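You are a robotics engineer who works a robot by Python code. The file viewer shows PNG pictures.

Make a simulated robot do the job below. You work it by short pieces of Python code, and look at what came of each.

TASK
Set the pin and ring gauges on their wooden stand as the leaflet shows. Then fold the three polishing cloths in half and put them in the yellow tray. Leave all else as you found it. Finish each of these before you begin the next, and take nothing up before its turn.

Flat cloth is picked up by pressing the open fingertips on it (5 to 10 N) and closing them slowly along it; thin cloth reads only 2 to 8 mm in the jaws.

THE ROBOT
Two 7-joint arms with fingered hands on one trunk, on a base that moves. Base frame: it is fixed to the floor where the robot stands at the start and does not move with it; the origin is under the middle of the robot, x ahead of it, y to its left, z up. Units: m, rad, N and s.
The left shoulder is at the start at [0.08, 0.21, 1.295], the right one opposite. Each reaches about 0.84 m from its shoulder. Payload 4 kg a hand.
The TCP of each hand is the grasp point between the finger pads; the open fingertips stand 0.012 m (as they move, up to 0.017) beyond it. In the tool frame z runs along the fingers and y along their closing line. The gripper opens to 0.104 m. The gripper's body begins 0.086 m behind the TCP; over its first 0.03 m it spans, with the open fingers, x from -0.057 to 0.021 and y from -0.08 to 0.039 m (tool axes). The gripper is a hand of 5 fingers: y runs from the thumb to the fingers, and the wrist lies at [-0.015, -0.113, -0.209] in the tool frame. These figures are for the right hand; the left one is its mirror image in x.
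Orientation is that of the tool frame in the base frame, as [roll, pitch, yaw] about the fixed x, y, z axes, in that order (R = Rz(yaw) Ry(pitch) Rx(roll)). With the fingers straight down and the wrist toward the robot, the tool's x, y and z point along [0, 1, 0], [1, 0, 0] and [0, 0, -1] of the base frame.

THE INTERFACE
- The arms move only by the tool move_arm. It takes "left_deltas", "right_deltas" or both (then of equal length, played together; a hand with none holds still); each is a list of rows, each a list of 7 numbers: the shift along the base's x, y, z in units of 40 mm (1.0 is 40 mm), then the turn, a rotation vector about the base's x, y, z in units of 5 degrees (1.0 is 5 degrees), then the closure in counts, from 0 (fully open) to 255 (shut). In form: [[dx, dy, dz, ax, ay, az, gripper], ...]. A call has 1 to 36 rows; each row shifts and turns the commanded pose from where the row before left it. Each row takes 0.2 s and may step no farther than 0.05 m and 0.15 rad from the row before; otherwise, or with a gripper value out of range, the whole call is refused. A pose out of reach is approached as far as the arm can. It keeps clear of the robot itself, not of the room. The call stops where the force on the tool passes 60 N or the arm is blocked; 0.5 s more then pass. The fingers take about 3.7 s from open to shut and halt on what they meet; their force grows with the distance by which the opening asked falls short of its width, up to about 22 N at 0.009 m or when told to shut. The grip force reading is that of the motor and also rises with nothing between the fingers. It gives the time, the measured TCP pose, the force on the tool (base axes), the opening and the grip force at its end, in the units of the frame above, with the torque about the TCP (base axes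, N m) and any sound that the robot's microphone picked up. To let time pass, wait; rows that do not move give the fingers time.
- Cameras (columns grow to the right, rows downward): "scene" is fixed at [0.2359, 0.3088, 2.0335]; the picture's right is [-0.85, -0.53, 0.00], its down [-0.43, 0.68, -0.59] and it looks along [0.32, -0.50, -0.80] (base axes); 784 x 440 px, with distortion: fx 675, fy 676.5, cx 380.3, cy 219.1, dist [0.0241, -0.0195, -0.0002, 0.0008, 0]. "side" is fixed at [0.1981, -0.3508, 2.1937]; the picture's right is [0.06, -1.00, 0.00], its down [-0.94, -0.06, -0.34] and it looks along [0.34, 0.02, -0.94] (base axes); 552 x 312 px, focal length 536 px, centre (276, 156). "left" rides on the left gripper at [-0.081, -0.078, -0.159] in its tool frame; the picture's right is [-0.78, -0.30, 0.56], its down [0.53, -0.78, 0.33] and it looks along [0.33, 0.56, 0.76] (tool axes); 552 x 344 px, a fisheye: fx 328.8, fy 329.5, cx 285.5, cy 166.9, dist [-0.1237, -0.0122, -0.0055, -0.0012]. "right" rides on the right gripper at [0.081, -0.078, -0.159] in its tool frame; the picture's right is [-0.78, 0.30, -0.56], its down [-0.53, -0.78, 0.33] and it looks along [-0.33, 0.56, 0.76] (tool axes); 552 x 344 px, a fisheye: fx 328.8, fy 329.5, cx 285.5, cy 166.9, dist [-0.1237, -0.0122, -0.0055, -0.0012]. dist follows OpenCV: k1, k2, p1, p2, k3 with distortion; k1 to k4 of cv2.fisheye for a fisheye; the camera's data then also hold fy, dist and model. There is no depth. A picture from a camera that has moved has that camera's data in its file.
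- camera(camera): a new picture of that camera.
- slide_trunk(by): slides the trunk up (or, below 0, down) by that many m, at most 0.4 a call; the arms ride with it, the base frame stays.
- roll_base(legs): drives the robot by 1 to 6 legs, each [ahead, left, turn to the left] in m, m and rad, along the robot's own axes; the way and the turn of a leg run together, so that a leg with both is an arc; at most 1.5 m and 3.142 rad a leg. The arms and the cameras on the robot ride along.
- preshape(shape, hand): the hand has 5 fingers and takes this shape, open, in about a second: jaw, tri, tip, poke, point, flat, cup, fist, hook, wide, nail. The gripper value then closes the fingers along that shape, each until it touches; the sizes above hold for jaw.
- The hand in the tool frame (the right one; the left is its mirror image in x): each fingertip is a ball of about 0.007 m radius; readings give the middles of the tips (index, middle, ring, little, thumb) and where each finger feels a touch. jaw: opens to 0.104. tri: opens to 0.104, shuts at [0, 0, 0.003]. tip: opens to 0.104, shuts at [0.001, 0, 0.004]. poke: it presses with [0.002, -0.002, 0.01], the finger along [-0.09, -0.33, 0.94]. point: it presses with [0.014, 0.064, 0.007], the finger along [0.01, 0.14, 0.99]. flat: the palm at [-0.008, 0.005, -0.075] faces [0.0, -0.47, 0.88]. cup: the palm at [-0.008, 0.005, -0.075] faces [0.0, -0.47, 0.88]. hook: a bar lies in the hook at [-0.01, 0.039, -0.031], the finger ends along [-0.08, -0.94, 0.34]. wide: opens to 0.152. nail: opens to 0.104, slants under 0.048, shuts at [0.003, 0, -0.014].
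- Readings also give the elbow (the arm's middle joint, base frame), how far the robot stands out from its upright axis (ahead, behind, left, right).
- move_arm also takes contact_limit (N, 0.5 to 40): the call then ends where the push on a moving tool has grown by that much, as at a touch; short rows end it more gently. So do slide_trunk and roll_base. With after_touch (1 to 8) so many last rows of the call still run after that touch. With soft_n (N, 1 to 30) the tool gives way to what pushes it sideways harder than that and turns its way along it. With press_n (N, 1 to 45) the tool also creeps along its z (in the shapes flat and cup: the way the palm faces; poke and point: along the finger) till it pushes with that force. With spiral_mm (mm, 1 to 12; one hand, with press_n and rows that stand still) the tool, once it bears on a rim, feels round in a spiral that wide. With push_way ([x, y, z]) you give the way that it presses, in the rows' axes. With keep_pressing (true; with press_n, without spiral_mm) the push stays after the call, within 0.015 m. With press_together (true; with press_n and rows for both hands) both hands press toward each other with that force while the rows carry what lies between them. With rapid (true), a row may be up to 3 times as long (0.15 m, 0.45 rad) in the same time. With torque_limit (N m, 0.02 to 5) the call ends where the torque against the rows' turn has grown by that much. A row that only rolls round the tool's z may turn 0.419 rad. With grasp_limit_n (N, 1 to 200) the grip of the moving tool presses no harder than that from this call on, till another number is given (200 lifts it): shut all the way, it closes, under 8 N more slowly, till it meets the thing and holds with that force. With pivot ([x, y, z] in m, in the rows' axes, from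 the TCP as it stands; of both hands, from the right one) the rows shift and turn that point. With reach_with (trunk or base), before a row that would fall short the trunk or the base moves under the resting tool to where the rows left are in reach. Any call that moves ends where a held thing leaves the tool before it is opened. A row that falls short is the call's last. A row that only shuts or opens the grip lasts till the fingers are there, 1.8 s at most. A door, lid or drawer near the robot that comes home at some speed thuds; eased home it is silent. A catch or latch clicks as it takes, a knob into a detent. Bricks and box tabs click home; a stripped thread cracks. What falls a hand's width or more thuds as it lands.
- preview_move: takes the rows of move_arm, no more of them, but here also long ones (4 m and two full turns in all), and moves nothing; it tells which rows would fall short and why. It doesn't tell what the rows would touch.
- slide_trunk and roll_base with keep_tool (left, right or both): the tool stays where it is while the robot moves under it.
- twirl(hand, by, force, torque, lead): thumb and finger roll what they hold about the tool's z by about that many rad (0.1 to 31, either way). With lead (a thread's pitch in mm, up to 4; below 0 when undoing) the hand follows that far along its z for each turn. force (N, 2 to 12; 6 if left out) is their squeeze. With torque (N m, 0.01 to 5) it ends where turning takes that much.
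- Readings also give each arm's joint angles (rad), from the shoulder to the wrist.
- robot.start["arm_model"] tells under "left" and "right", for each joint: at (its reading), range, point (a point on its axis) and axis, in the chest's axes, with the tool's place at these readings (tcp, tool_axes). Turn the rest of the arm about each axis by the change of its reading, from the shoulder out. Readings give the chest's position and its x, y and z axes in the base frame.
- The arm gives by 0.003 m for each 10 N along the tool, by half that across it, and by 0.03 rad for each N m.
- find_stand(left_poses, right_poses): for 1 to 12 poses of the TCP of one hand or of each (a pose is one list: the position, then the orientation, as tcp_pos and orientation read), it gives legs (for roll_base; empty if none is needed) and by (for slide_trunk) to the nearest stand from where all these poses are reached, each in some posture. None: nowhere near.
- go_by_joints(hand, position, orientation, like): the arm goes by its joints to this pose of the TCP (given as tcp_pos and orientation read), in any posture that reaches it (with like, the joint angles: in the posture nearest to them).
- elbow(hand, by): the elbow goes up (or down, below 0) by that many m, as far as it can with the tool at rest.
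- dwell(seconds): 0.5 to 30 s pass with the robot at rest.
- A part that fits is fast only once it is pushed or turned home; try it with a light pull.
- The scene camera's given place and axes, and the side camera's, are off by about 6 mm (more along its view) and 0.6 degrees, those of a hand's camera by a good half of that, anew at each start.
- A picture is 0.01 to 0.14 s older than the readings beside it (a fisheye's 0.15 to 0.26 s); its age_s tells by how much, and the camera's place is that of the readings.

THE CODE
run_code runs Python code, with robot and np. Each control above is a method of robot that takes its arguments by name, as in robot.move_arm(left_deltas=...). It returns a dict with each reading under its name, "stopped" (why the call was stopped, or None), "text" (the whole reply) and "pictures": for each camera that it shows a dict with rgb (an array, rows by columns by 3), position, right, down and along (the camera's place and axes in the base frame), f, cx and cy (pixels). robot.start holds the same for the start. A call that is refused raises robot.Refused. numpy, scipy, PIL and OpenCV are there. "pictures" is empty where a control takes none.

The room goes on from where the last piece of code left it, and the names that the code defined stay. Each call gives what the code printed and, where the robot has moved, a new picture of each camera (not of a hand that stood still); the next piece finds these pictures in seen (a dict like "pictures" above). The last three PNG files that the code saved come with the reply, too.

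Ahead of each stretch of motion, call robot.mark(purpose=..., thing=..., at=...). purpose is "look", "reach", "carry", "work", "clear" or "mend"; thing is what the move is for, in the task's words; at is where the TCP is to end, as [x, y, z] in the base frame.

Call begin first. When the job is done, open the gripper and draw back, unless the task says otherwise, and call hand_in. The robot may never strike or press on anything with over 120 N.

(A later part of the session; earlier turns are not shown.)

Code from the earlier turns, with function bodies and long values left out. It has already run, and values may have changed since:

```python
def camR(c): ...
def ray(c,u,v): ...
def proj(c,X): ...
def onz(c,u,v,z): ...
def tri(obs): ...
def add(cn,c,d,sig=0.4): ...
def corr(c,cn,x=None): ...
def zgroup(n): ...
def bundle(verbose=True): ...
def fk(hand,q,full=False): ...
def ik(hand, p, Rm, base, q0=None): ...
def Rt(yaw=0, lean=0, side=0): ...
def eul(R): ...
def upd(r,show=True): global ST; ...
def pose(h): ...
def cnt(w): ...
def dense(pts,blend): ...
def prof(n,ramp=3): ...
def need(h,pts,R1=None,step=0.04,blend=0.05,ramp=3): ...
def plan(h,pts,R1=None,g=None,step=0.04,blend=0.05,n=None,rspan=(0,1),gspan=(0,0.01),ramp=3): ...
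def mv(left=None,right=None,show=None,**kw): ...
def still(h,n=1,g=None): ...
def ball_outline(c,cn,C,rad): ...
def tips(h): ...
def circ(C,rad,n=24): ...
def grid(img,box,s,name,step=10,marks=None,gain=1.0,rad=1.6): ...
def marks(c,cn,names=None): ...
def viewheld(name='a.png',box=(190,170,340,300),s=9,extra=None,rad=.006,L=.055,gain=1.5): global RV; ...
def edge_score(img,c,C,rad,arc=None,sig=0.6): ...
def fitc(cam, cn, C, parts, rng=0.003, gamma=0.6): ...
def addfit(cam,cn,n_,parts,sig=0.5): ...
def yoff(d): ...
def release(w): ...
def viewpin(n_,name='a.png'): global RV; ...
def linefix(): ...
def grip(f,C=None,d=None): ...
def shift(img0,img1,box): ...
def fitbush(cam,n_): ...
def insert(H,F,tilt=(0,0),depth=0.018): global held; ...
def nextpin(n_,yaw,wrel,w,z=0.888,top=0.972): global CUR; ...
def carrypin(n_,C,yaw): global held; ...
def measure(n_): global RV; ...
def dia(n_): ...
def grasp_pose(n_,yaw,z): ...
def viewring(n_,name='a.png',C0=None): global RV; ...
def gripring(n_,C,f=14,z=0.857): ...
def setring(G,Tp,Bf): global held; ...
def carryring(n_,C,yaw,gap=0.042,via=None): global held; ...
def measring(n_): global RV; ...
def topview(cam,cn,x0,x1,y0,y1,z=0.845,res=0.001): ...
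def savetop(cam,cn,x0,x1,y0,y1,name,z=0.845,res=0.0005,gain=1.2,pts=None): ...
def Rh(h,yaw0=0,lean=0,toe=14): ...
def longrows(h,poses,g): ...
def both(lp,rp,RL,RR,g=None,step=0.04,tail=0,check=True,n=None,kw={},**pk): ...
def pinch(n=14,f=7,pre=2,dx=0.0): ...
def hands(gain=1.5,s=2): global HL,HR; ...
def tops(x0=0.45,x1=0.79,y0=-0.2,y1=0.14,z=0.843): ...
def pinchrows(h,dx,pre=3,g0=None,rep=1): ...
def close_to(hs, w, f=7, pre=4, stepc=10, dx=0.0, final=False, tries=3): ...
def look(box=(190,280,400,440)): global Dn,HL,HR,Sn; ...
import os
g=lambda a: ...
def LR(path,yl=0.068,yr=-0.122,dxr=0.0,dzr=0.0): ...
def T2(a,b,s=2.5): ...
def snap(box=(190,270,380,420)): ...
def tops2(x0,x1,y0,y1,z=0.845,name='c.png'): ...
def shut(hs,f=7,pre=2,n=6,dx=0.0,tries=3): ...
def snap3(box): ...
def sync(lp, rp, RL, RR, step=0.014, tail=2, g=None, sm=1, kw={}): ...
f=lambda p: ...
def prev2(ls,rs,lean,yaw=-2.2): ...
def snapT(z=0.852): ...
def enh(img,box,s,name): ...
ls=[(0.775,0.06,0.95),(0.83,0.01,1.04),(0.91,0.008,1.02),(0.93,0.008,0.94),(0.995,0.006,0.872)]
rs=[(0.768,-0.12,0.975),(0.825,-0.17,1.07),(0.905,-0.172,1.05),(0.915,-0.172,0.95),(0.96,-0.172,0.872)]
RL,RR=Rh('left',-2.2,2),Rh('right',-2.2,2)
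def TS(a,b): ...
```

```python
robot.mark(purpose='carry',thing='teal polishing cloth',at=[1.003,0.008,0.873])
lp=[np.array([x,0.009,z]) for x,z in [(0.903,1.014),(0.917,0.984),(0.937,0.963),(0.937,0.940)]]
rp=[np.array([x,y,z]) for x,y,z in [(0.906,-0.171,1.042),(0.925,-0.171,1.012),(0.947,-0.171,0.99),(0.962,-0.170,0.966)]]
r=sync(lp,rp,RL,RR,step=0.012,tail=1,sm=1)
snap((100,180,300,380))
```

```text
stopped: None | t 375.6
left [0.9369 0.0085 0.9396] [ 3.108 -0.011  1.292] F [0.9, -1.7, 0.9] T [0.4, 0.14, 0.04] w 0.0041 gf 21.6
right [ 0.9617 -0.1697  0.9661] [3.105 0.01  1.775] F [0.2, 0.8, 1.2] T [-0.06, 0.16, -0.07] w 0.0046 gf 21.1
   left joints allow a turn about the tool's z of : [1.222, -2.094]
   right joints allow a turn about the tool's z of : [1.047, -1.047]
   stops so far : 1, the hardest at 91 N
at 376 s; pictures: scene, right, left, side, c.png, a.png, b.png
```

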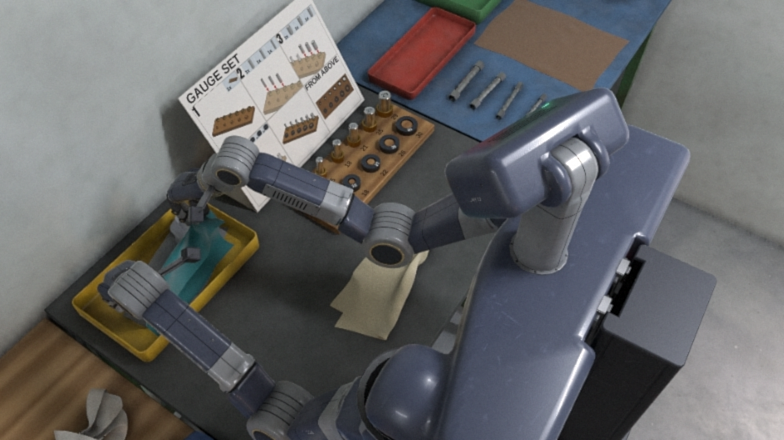

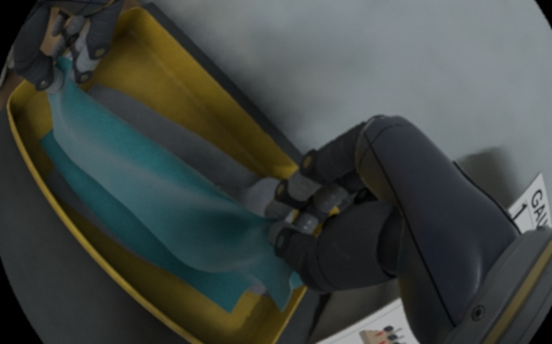

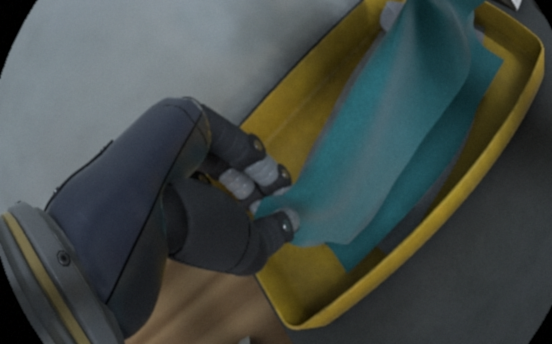

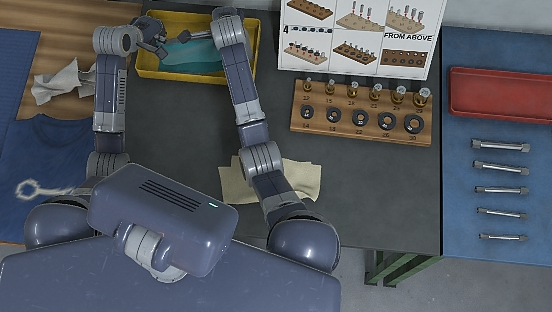

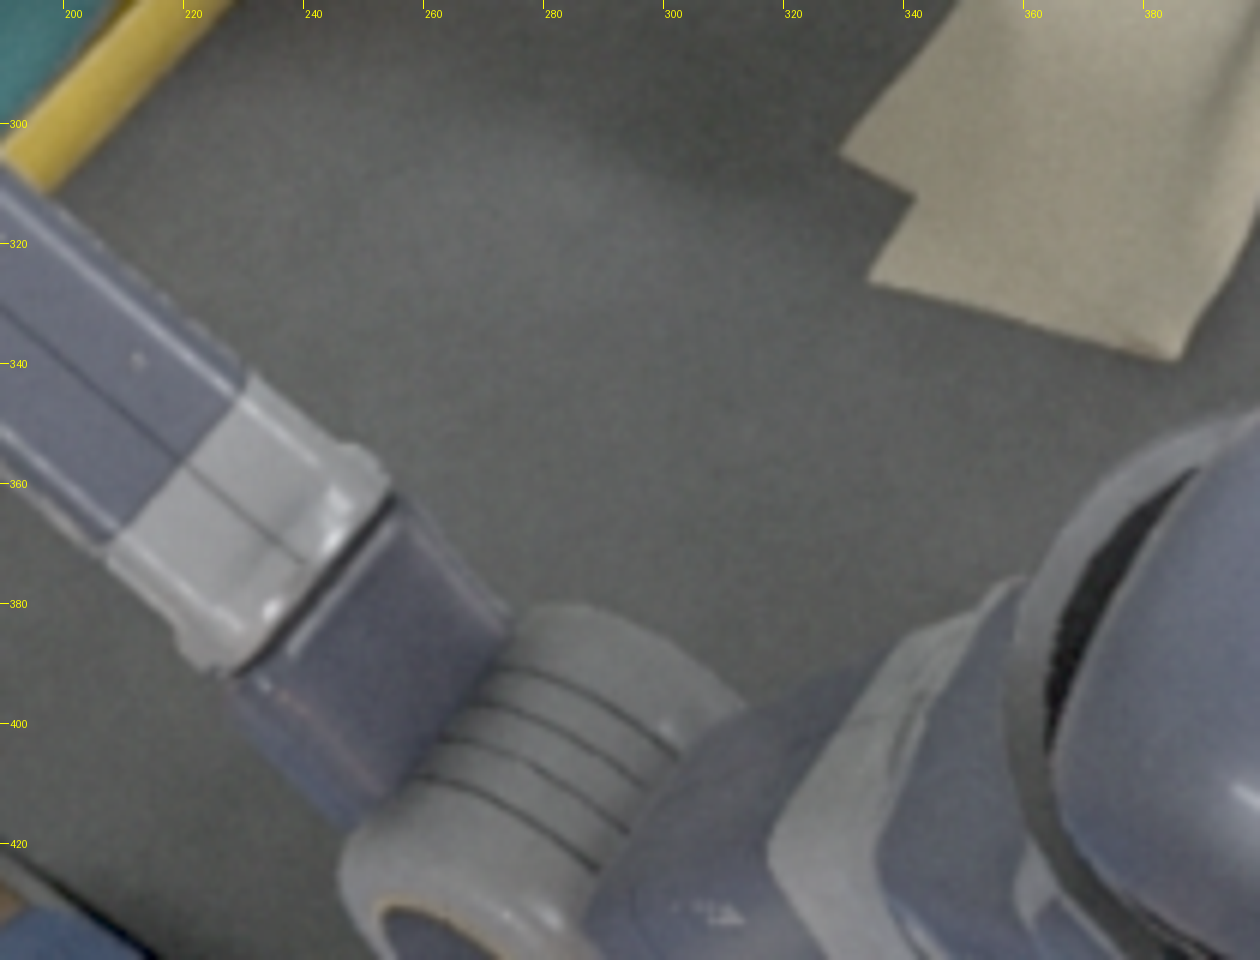

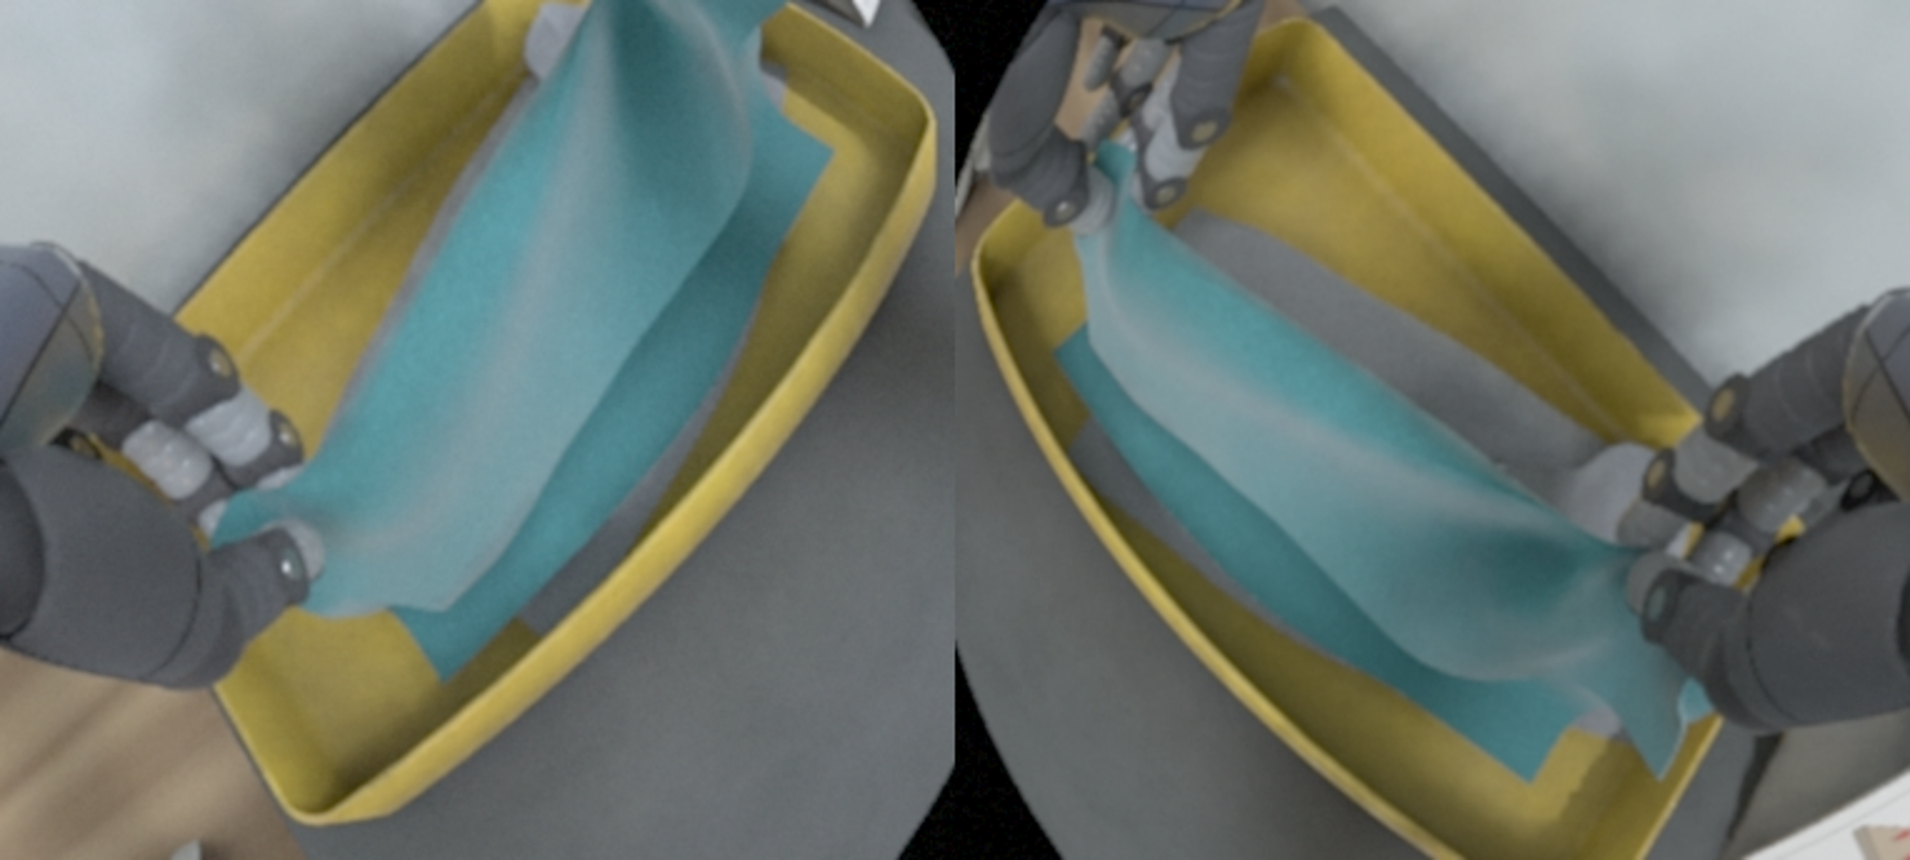

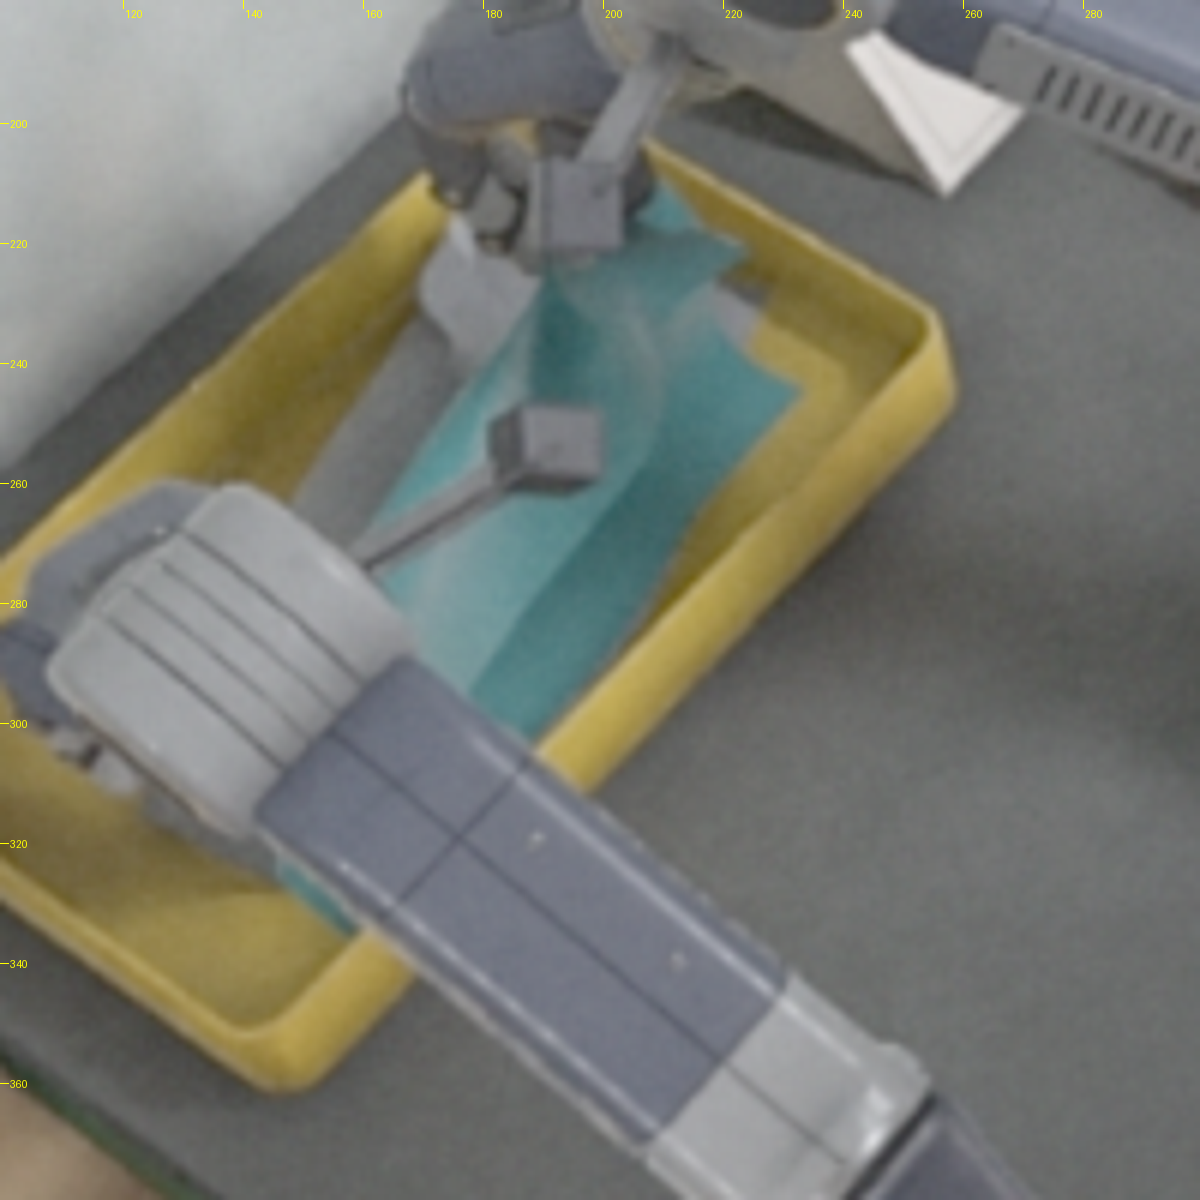

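```python
print('botL',TS((443,682),(1055,353)))
print('botR',TS((833,151),(1533,783)))
print('topL',TS((446,610),(1091,345)))
print('topR',TS((790,2),(1661,780)))
tops2(0.86,1.11,-0.28,0.10,z=0.85)
for n_ in ('a.png','b.png'): os.remove(n_)
```

```text
botL (array([0.9195, 0.0297, 0.8422]), array([0.14, 0.12]))
botR (array([ 0.9338, -0.2217,  0.8374]), array([0.46, 0.55]))
topL (array([0.9287, 0.0084, 0.8659]), array([0.82, 0.75]))
topR (array([ 0.9416, -0.2253,  0.9132]), array([2.25, 2.92]))
at 376 s; pictures: c.png
```

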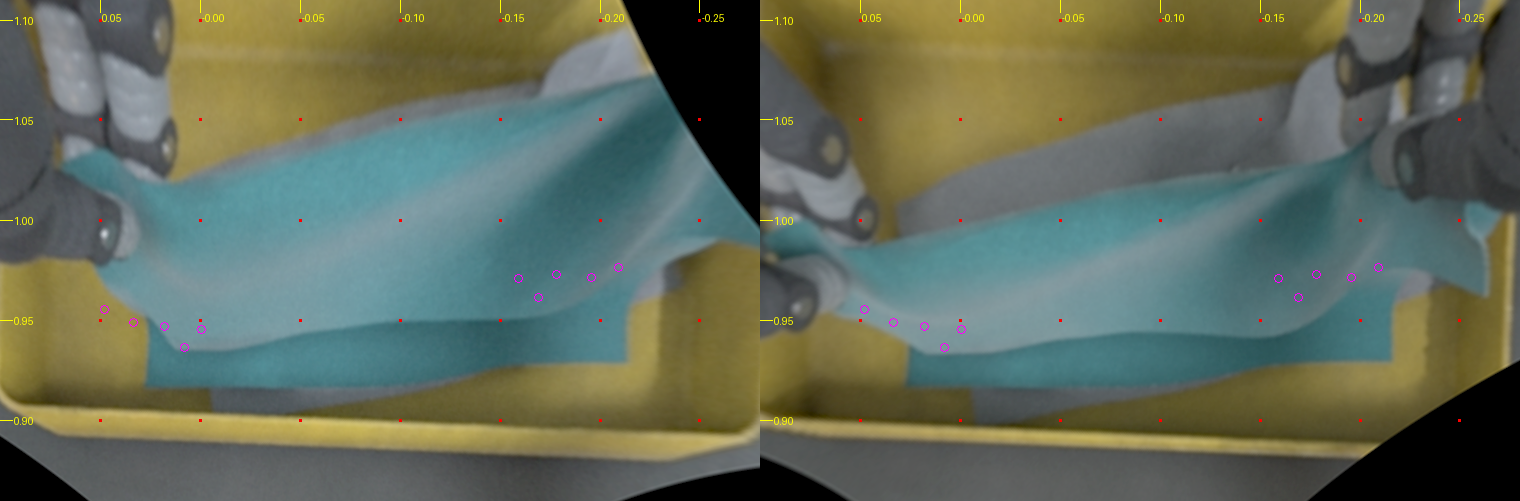

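```python
robot.mark(purpose='carry',thing='teal polishing cloth',at=[0.993,0.009,0.873])
lp=[np.array([x,0.009,z]) for x,z in [(0.947,0.938),(0.958,0.934),(0.938,0.928),(0.992,0.875)]]
rp=[np.array([x,y,z]) for x,y,z in [(0.99,-0.168,0.94),(1.008,-0.167,0.922),(0.955,-0.170,0.918),(0.984,-0.171,0.879)]]
r=sync(lp,rp,RL,RR,step=0.011,tail=1,sm=1)
if r: snapT()
```

```text
stopped: None | t 380.0
left [0.9926 0.0089 0.8759] [ 3.107 -0.002  1.281] F [-0.8, -0.1, 0.6] T [-0.09, 0.03, 0.14] w 0.0041 gf 22.2
right [ 0.9851 -0.1712  0.879 ] [3.107 0.002 1.775] F [0.8, -0.1, 2.3] T [0.0, 0.35, 0.19] w 0.0046 gf 21.9
   left joints allow a turn about the tool's z of : [0.698, -1.396]
   right joints allow a turn about the tool's z of : [0.873, -0.873]
   stops so far : 1, the hardest at 91 N
at 380 s; pictures: scene, right, left, side, a.png, b.png, c.png
```

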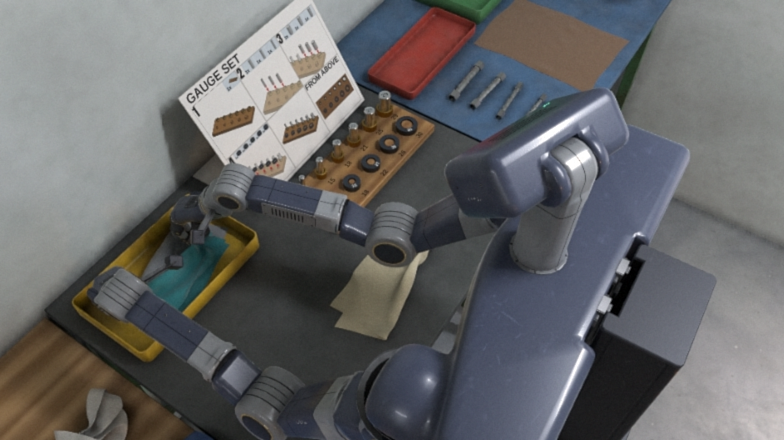

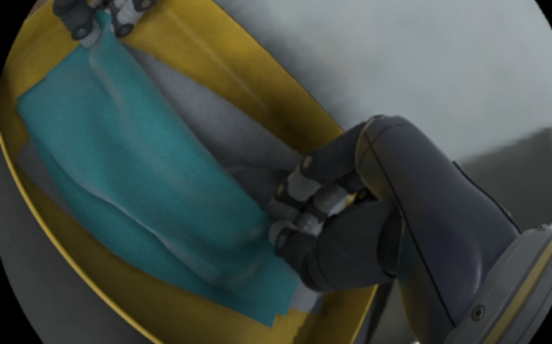

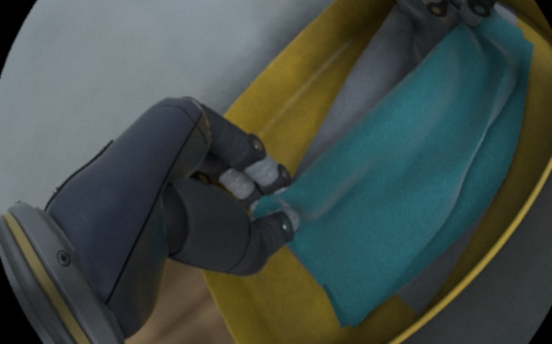

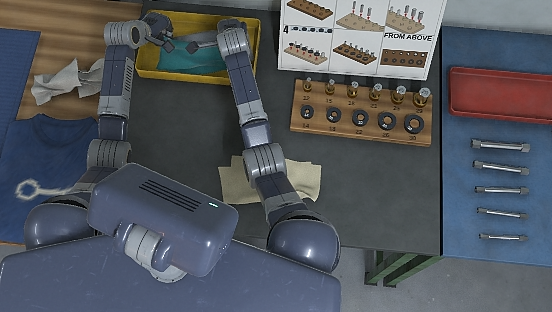

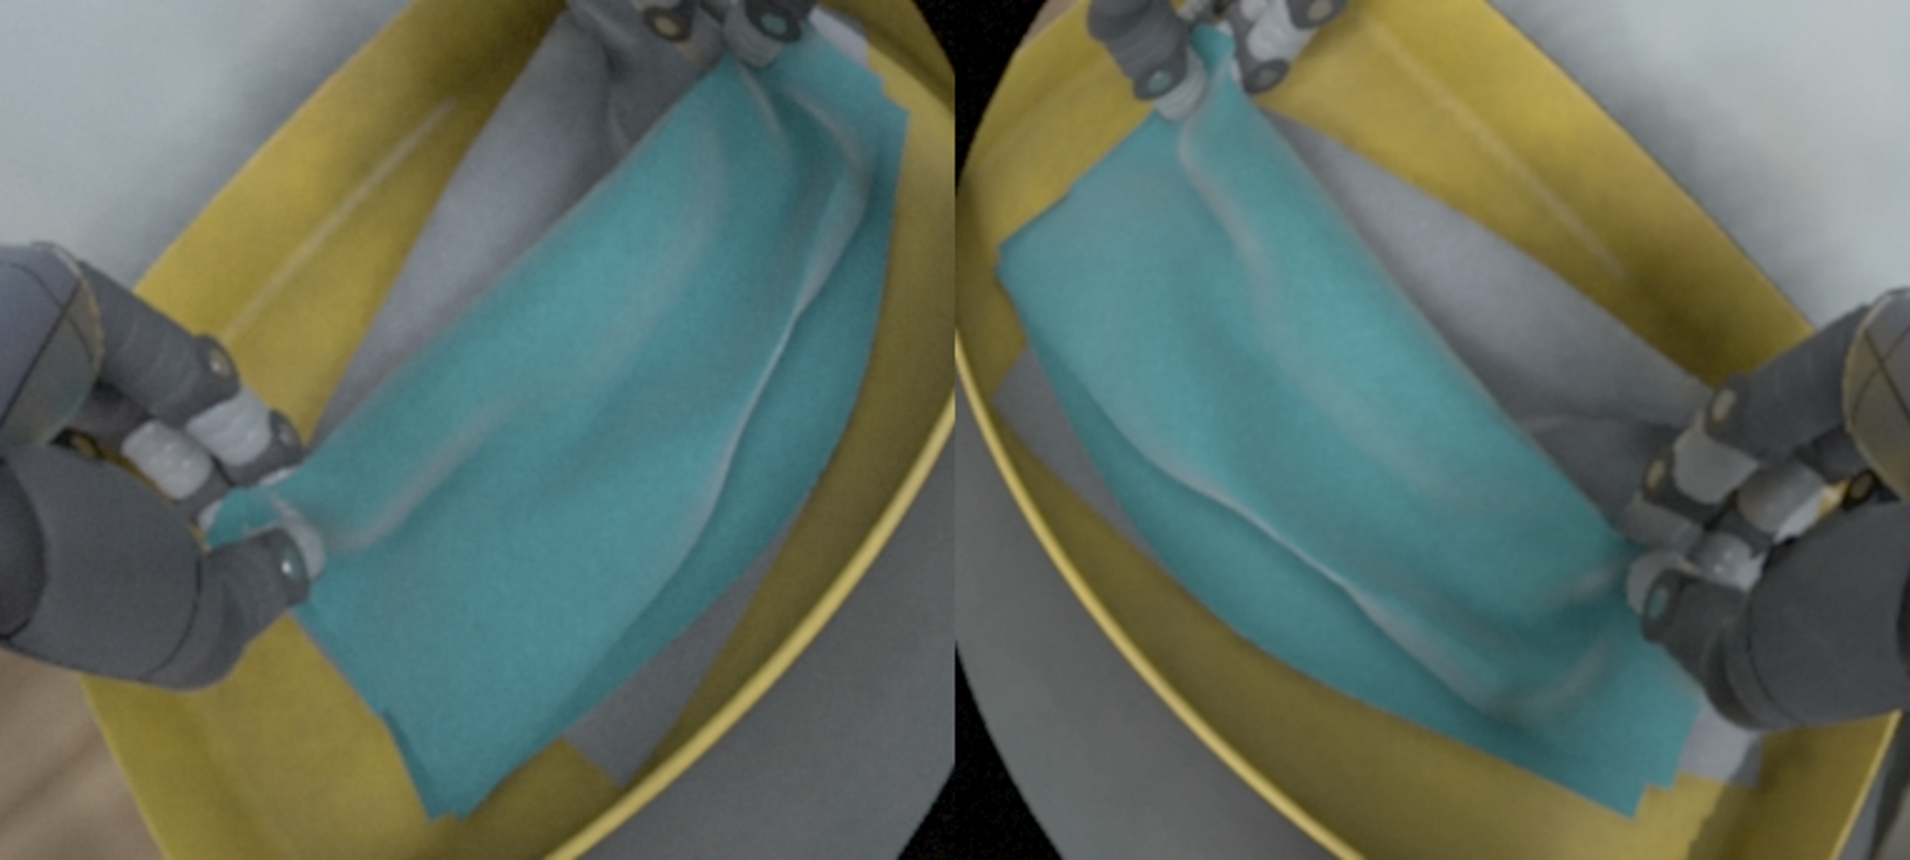

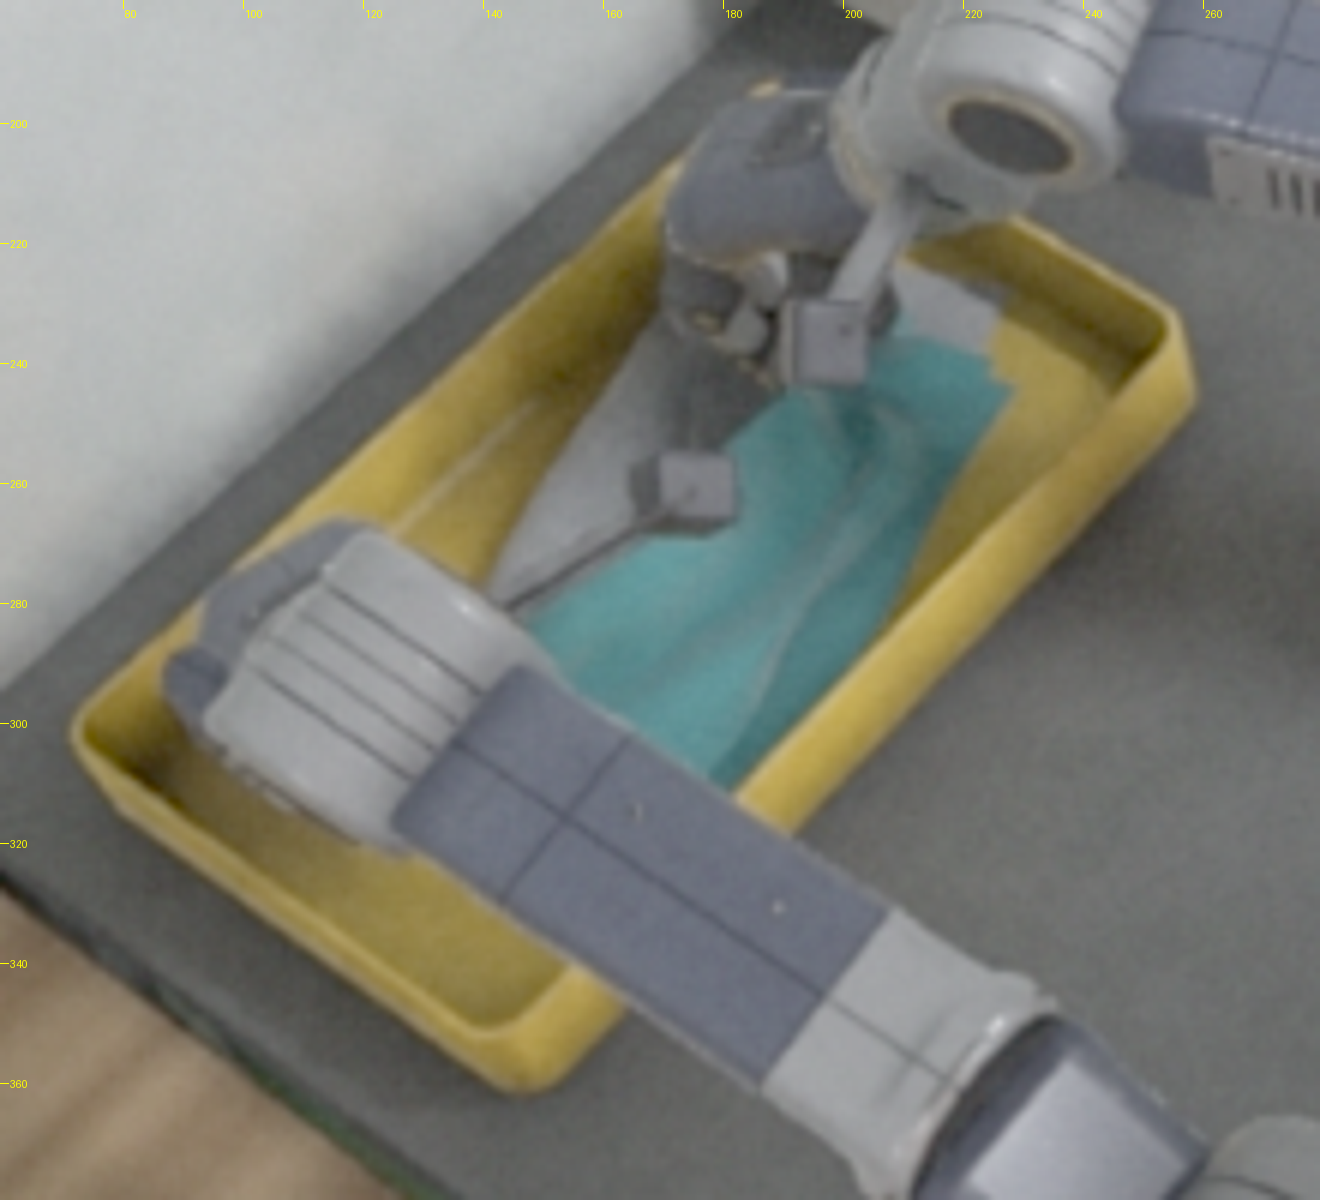

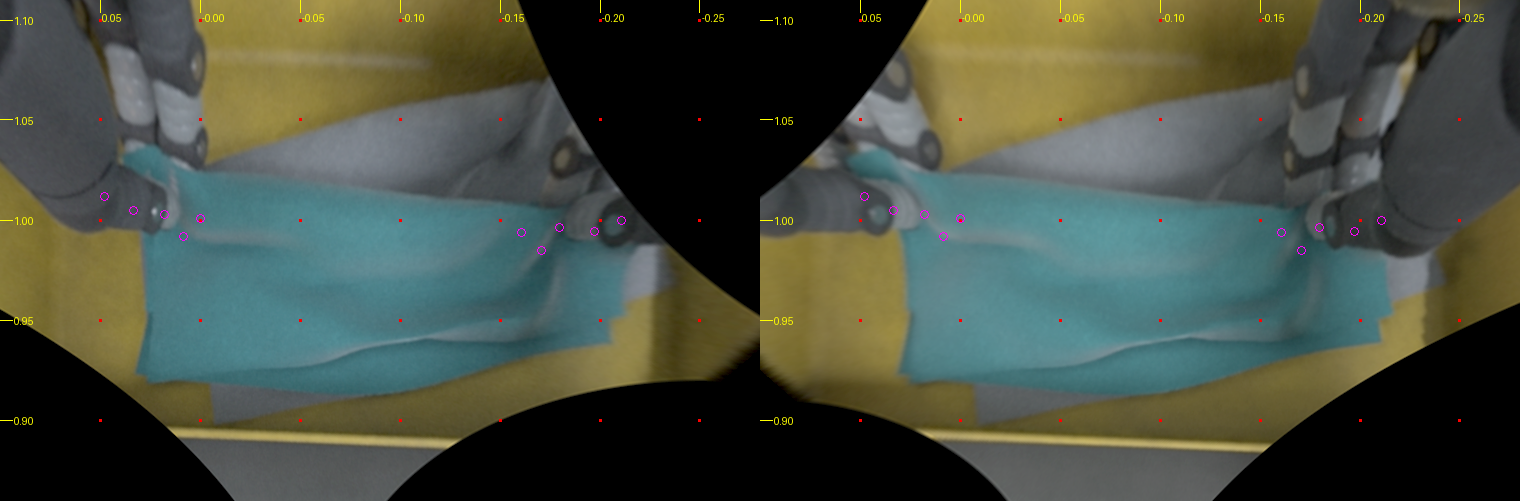

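```python
ls=[(1.01,0.009,0.888),(1.028,0.009,0.874)]
rs=[(1.02,-0.170,0.905),(1.048,-0.170,0.888)]
for ln in (2,5,8,11,14): print(ln,prev2(ls,rs,ln))
```

```text
2 right hand would fall short: row 2 (row 2: joint 4 at its end (1 is at the shoulder); short by 0.012 m and 0.0 rad; the last pose is in reach with the trunk moved by -0.1 m; with reach_with the robot looks for a place from which the rows are in reach) | left 
5 right hand would fall short: row 2 (row 2: joint 4 at its end (1 is at the shoulder); short by 0.003 m and 0.0 rad; the last pose is in reach with the trunk moved by -0.05 m; with reach_with the robot looks for a place from which the rows are in reach) | left 
8 every row is in reach | left 
11 every row is in reach | left 
14 every row is in reach | left
at 380 s; pictures: scene, side
```

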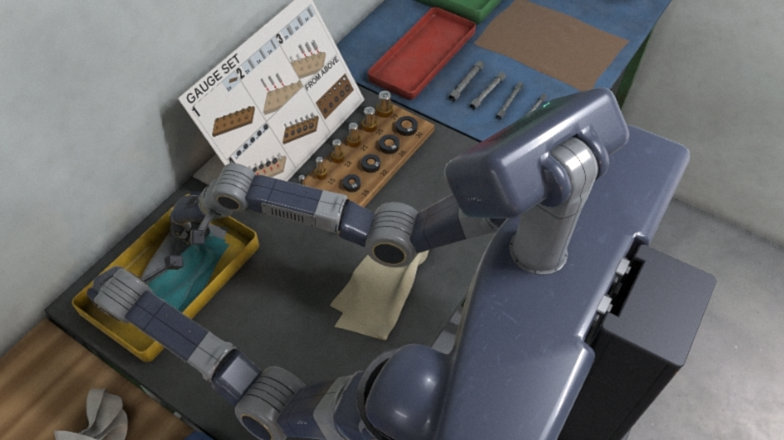

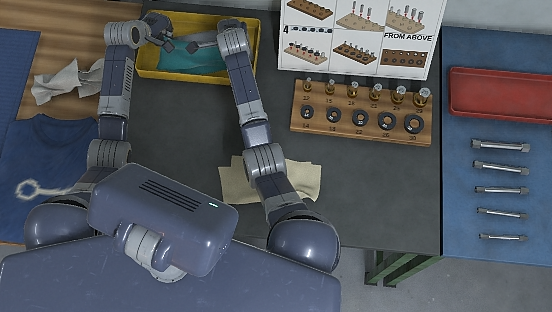

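```python
robot.mark(purpose='work',thing='teal polishing cloth',at=[1.028,0.009,0.874])
RL,RR=Rh('left',-2.2,6),Rh('right',-2.2,8)
r=sync([np.array(p) for p in ls],[np.array(p) for p in rs],RL,RR,step=0.011,tail=1,sm=1)
if r: snapT()
```

```text
stopped: None | t 382.3
left [1.0278 0.0096 0.873 ] [ 3.039 -0.028  1.294] F [-0.1, -0.5, 0.9] T [0.0, 0.03, -0.06] w 0.0041 gf 22.0
right [ 1.0482 -0.1693  0.8879] [3.009 0.038 1.775] F [1.4, -0.3, -0.2] T [0.13, 0.09, 0.26] w 0.0046 gf 21.2
   left joints allow a turn about the tool's z of : [0.524, -1.222]
   right joints allow a turn about the tool's z of : [0.175, -0.175]
   stops so far : 1, the hardest at 91 N
at 382 s; pictures: scene, right, left, side, a.png, b.png, c.png
```

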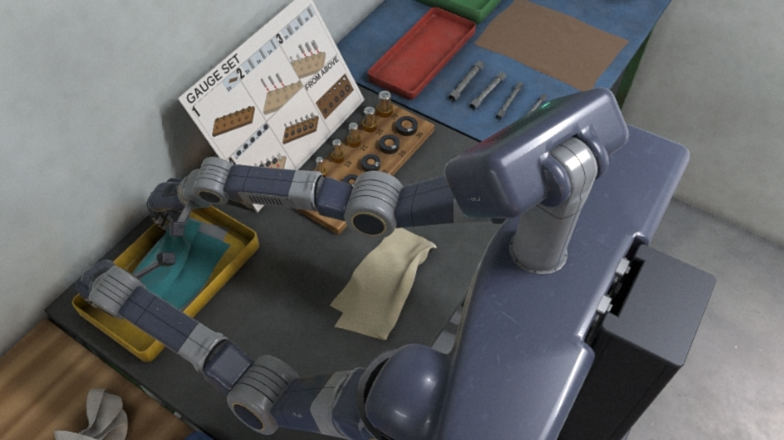

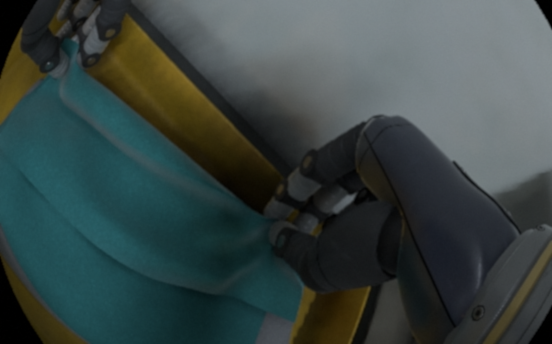

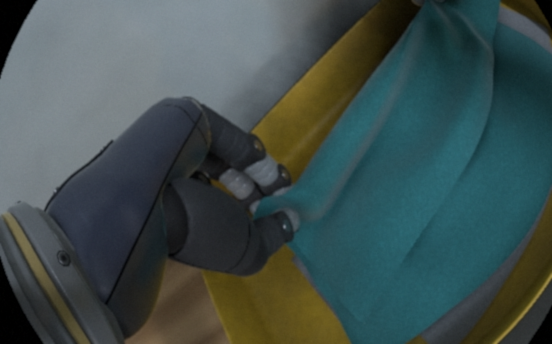

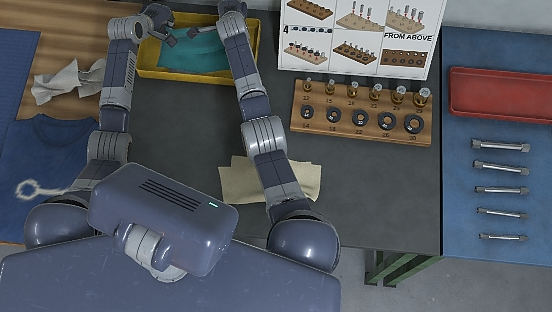

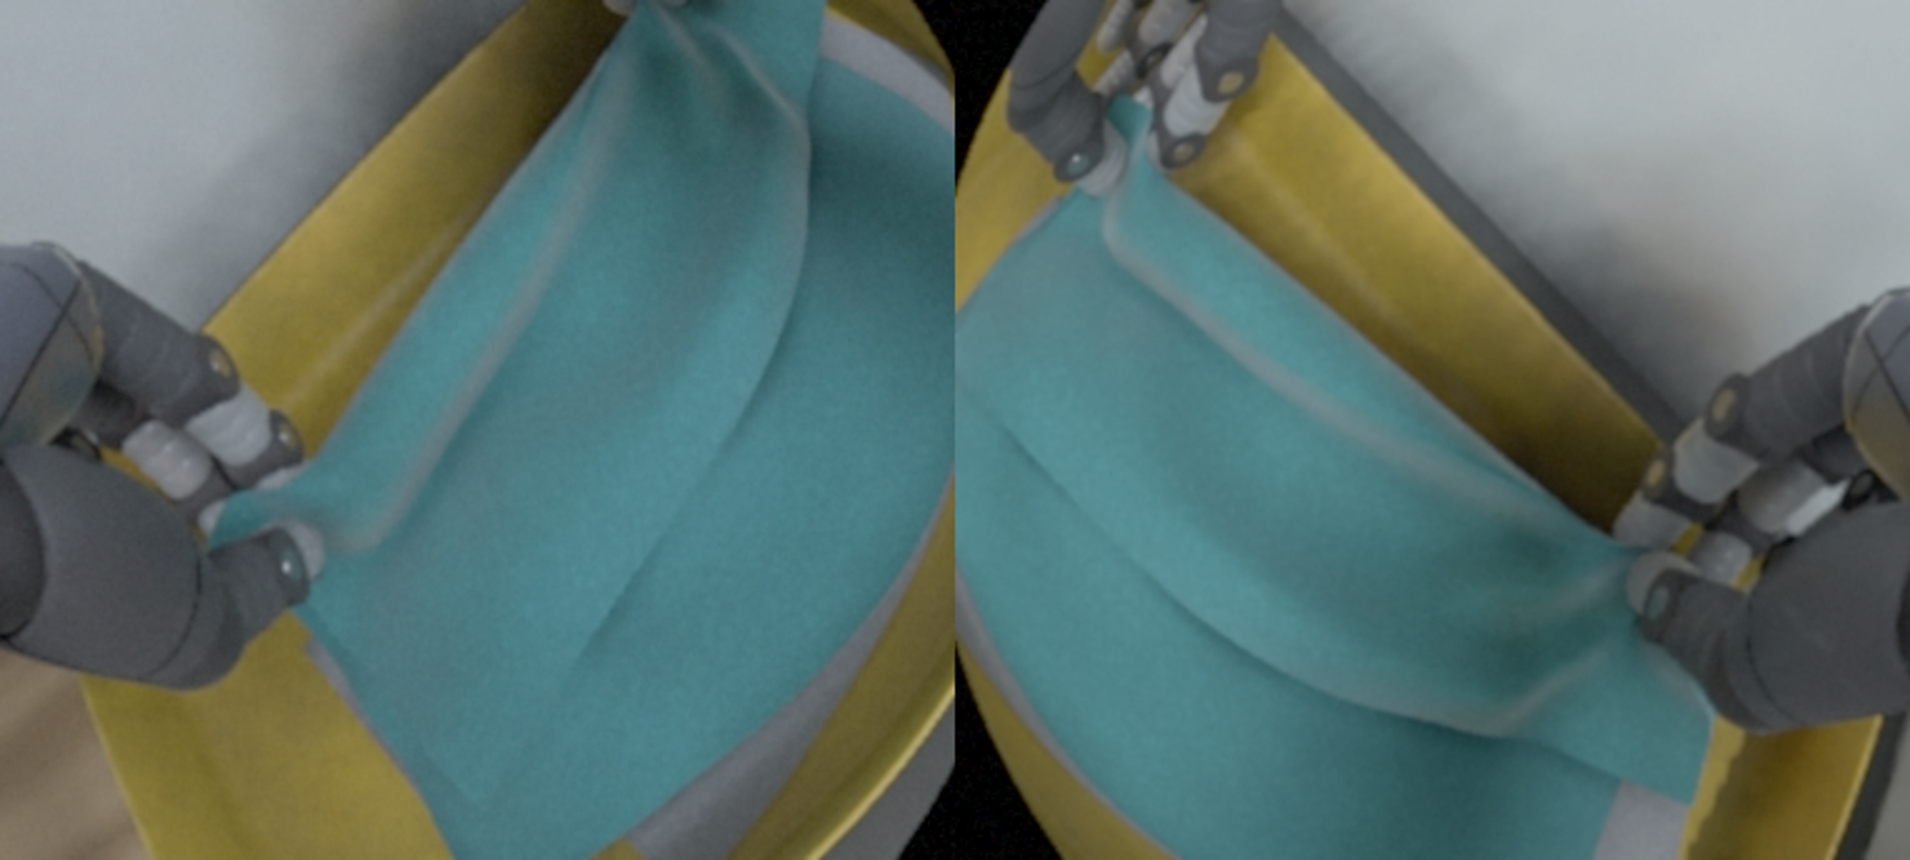

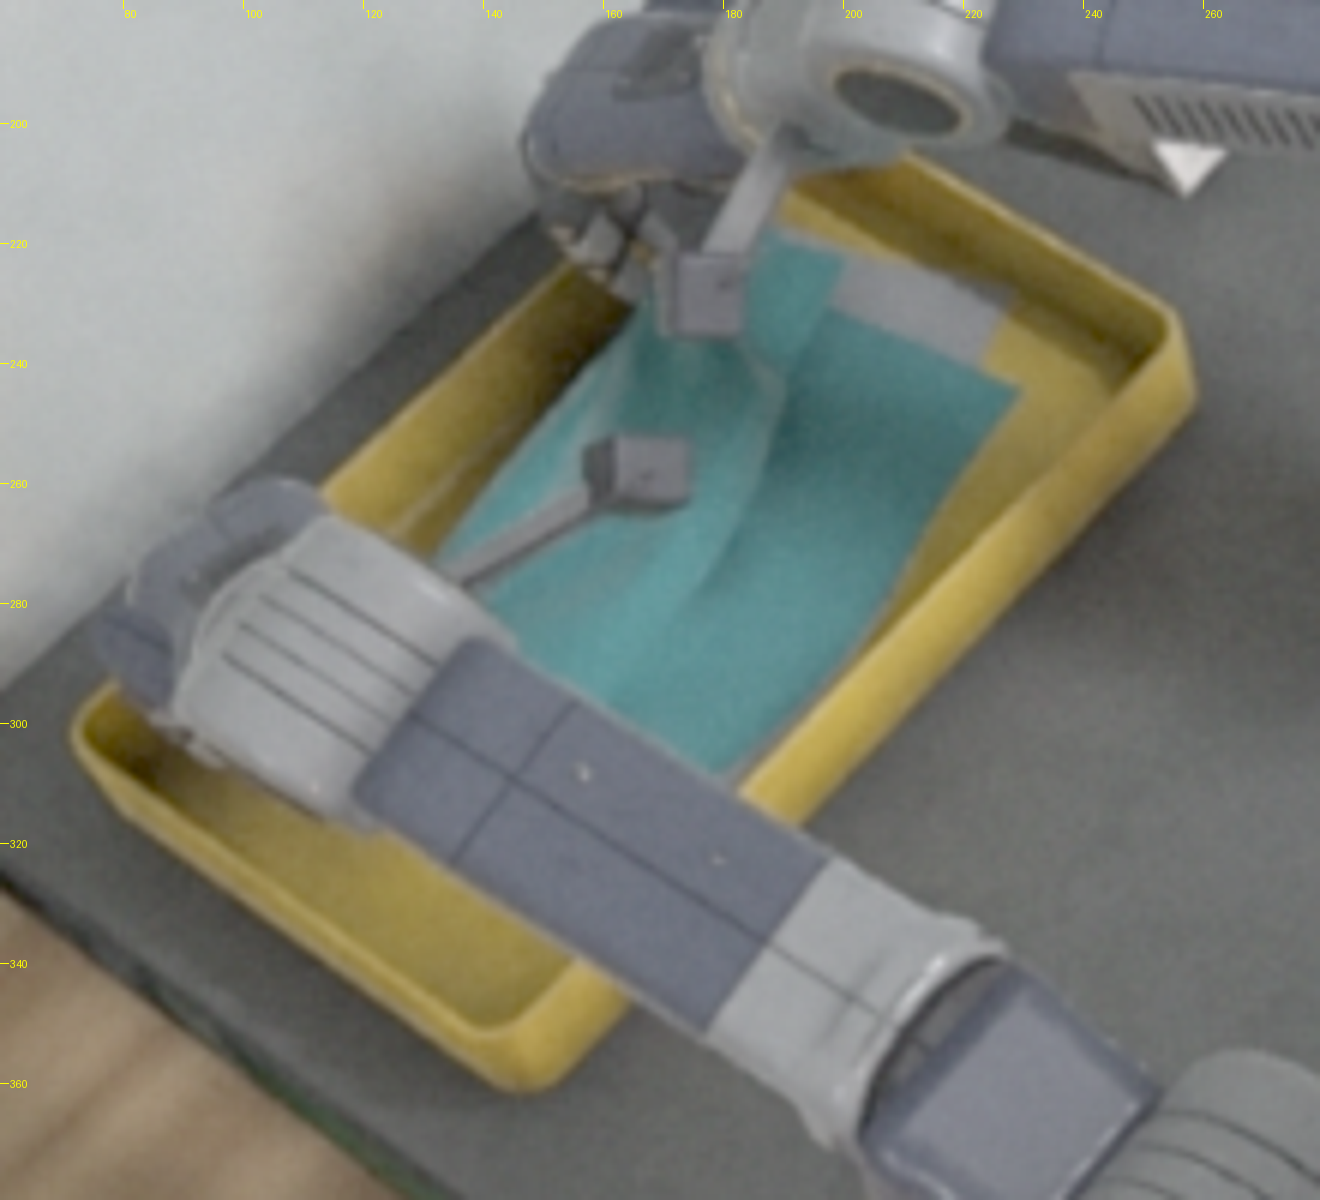

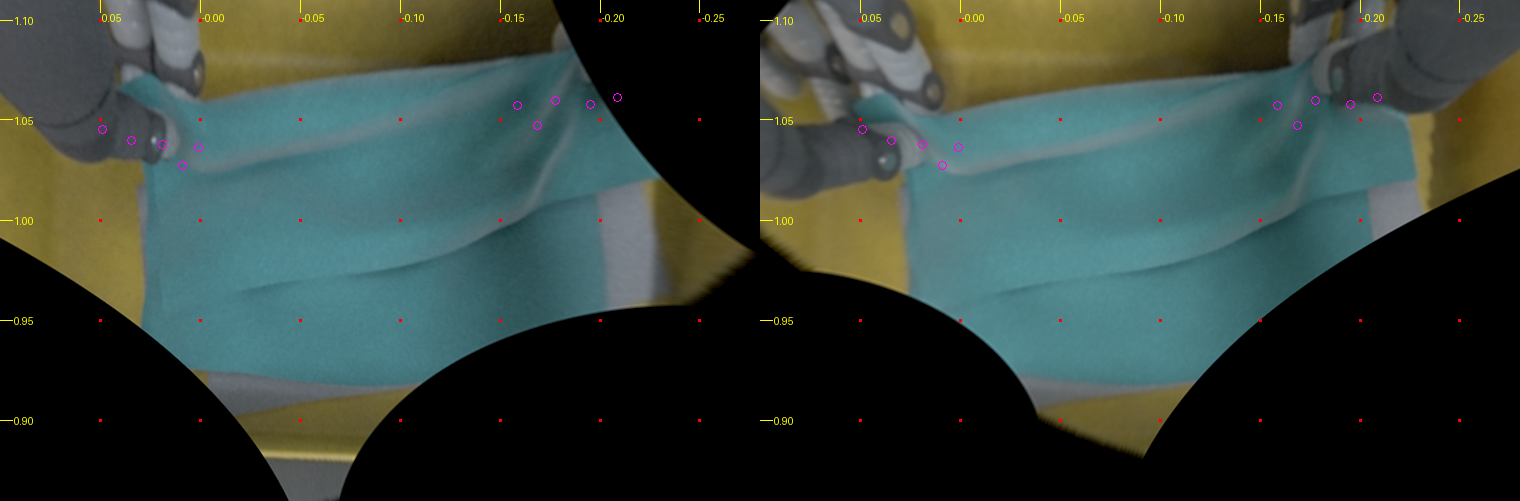

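```python
robot.mark(purpose='work',thing='teal polishing cloth',at=[1.008,0.011,0.872])
RL,RR=Rh('left',-2.2,2),Rh('right',-2.2,2)
r=sync([np.array([1.022,0.010,0.871]),np.array([1.008,0.011,0.870])],[np.array([1.034,-0.169,0.879]),np.array([0.994,-0.168,0.876])],RL,RR,step=0.008,tail=1,sm=1)
if r: snapT()
```

```text
stopped: None | t 384.7
left [1.0078 0.0107 0.8703] [ 3.107 -0.01   1.288] F [1.0, -1.6, 0.3] T [0.23, 0.2, 0.06] w 0.0041 gf 21.9
right [ 0.9934 -0.1687  0.8754] [3.103 0.01  1.775] F [2.1, 1.0, 2.0] T [-0.11, 0.51, -0.06] w 0.0046 gf 22.0
   left joints allow a turn about the tool's z of : [0.524, -1.396]
   right joints allow a turn about the tool's z of : [0.698, -0.698]
   stops so far : 1, the hardest at 91 N
at 385 s; pictures: scene, right, left, side, a.png, b.png, c.png
```

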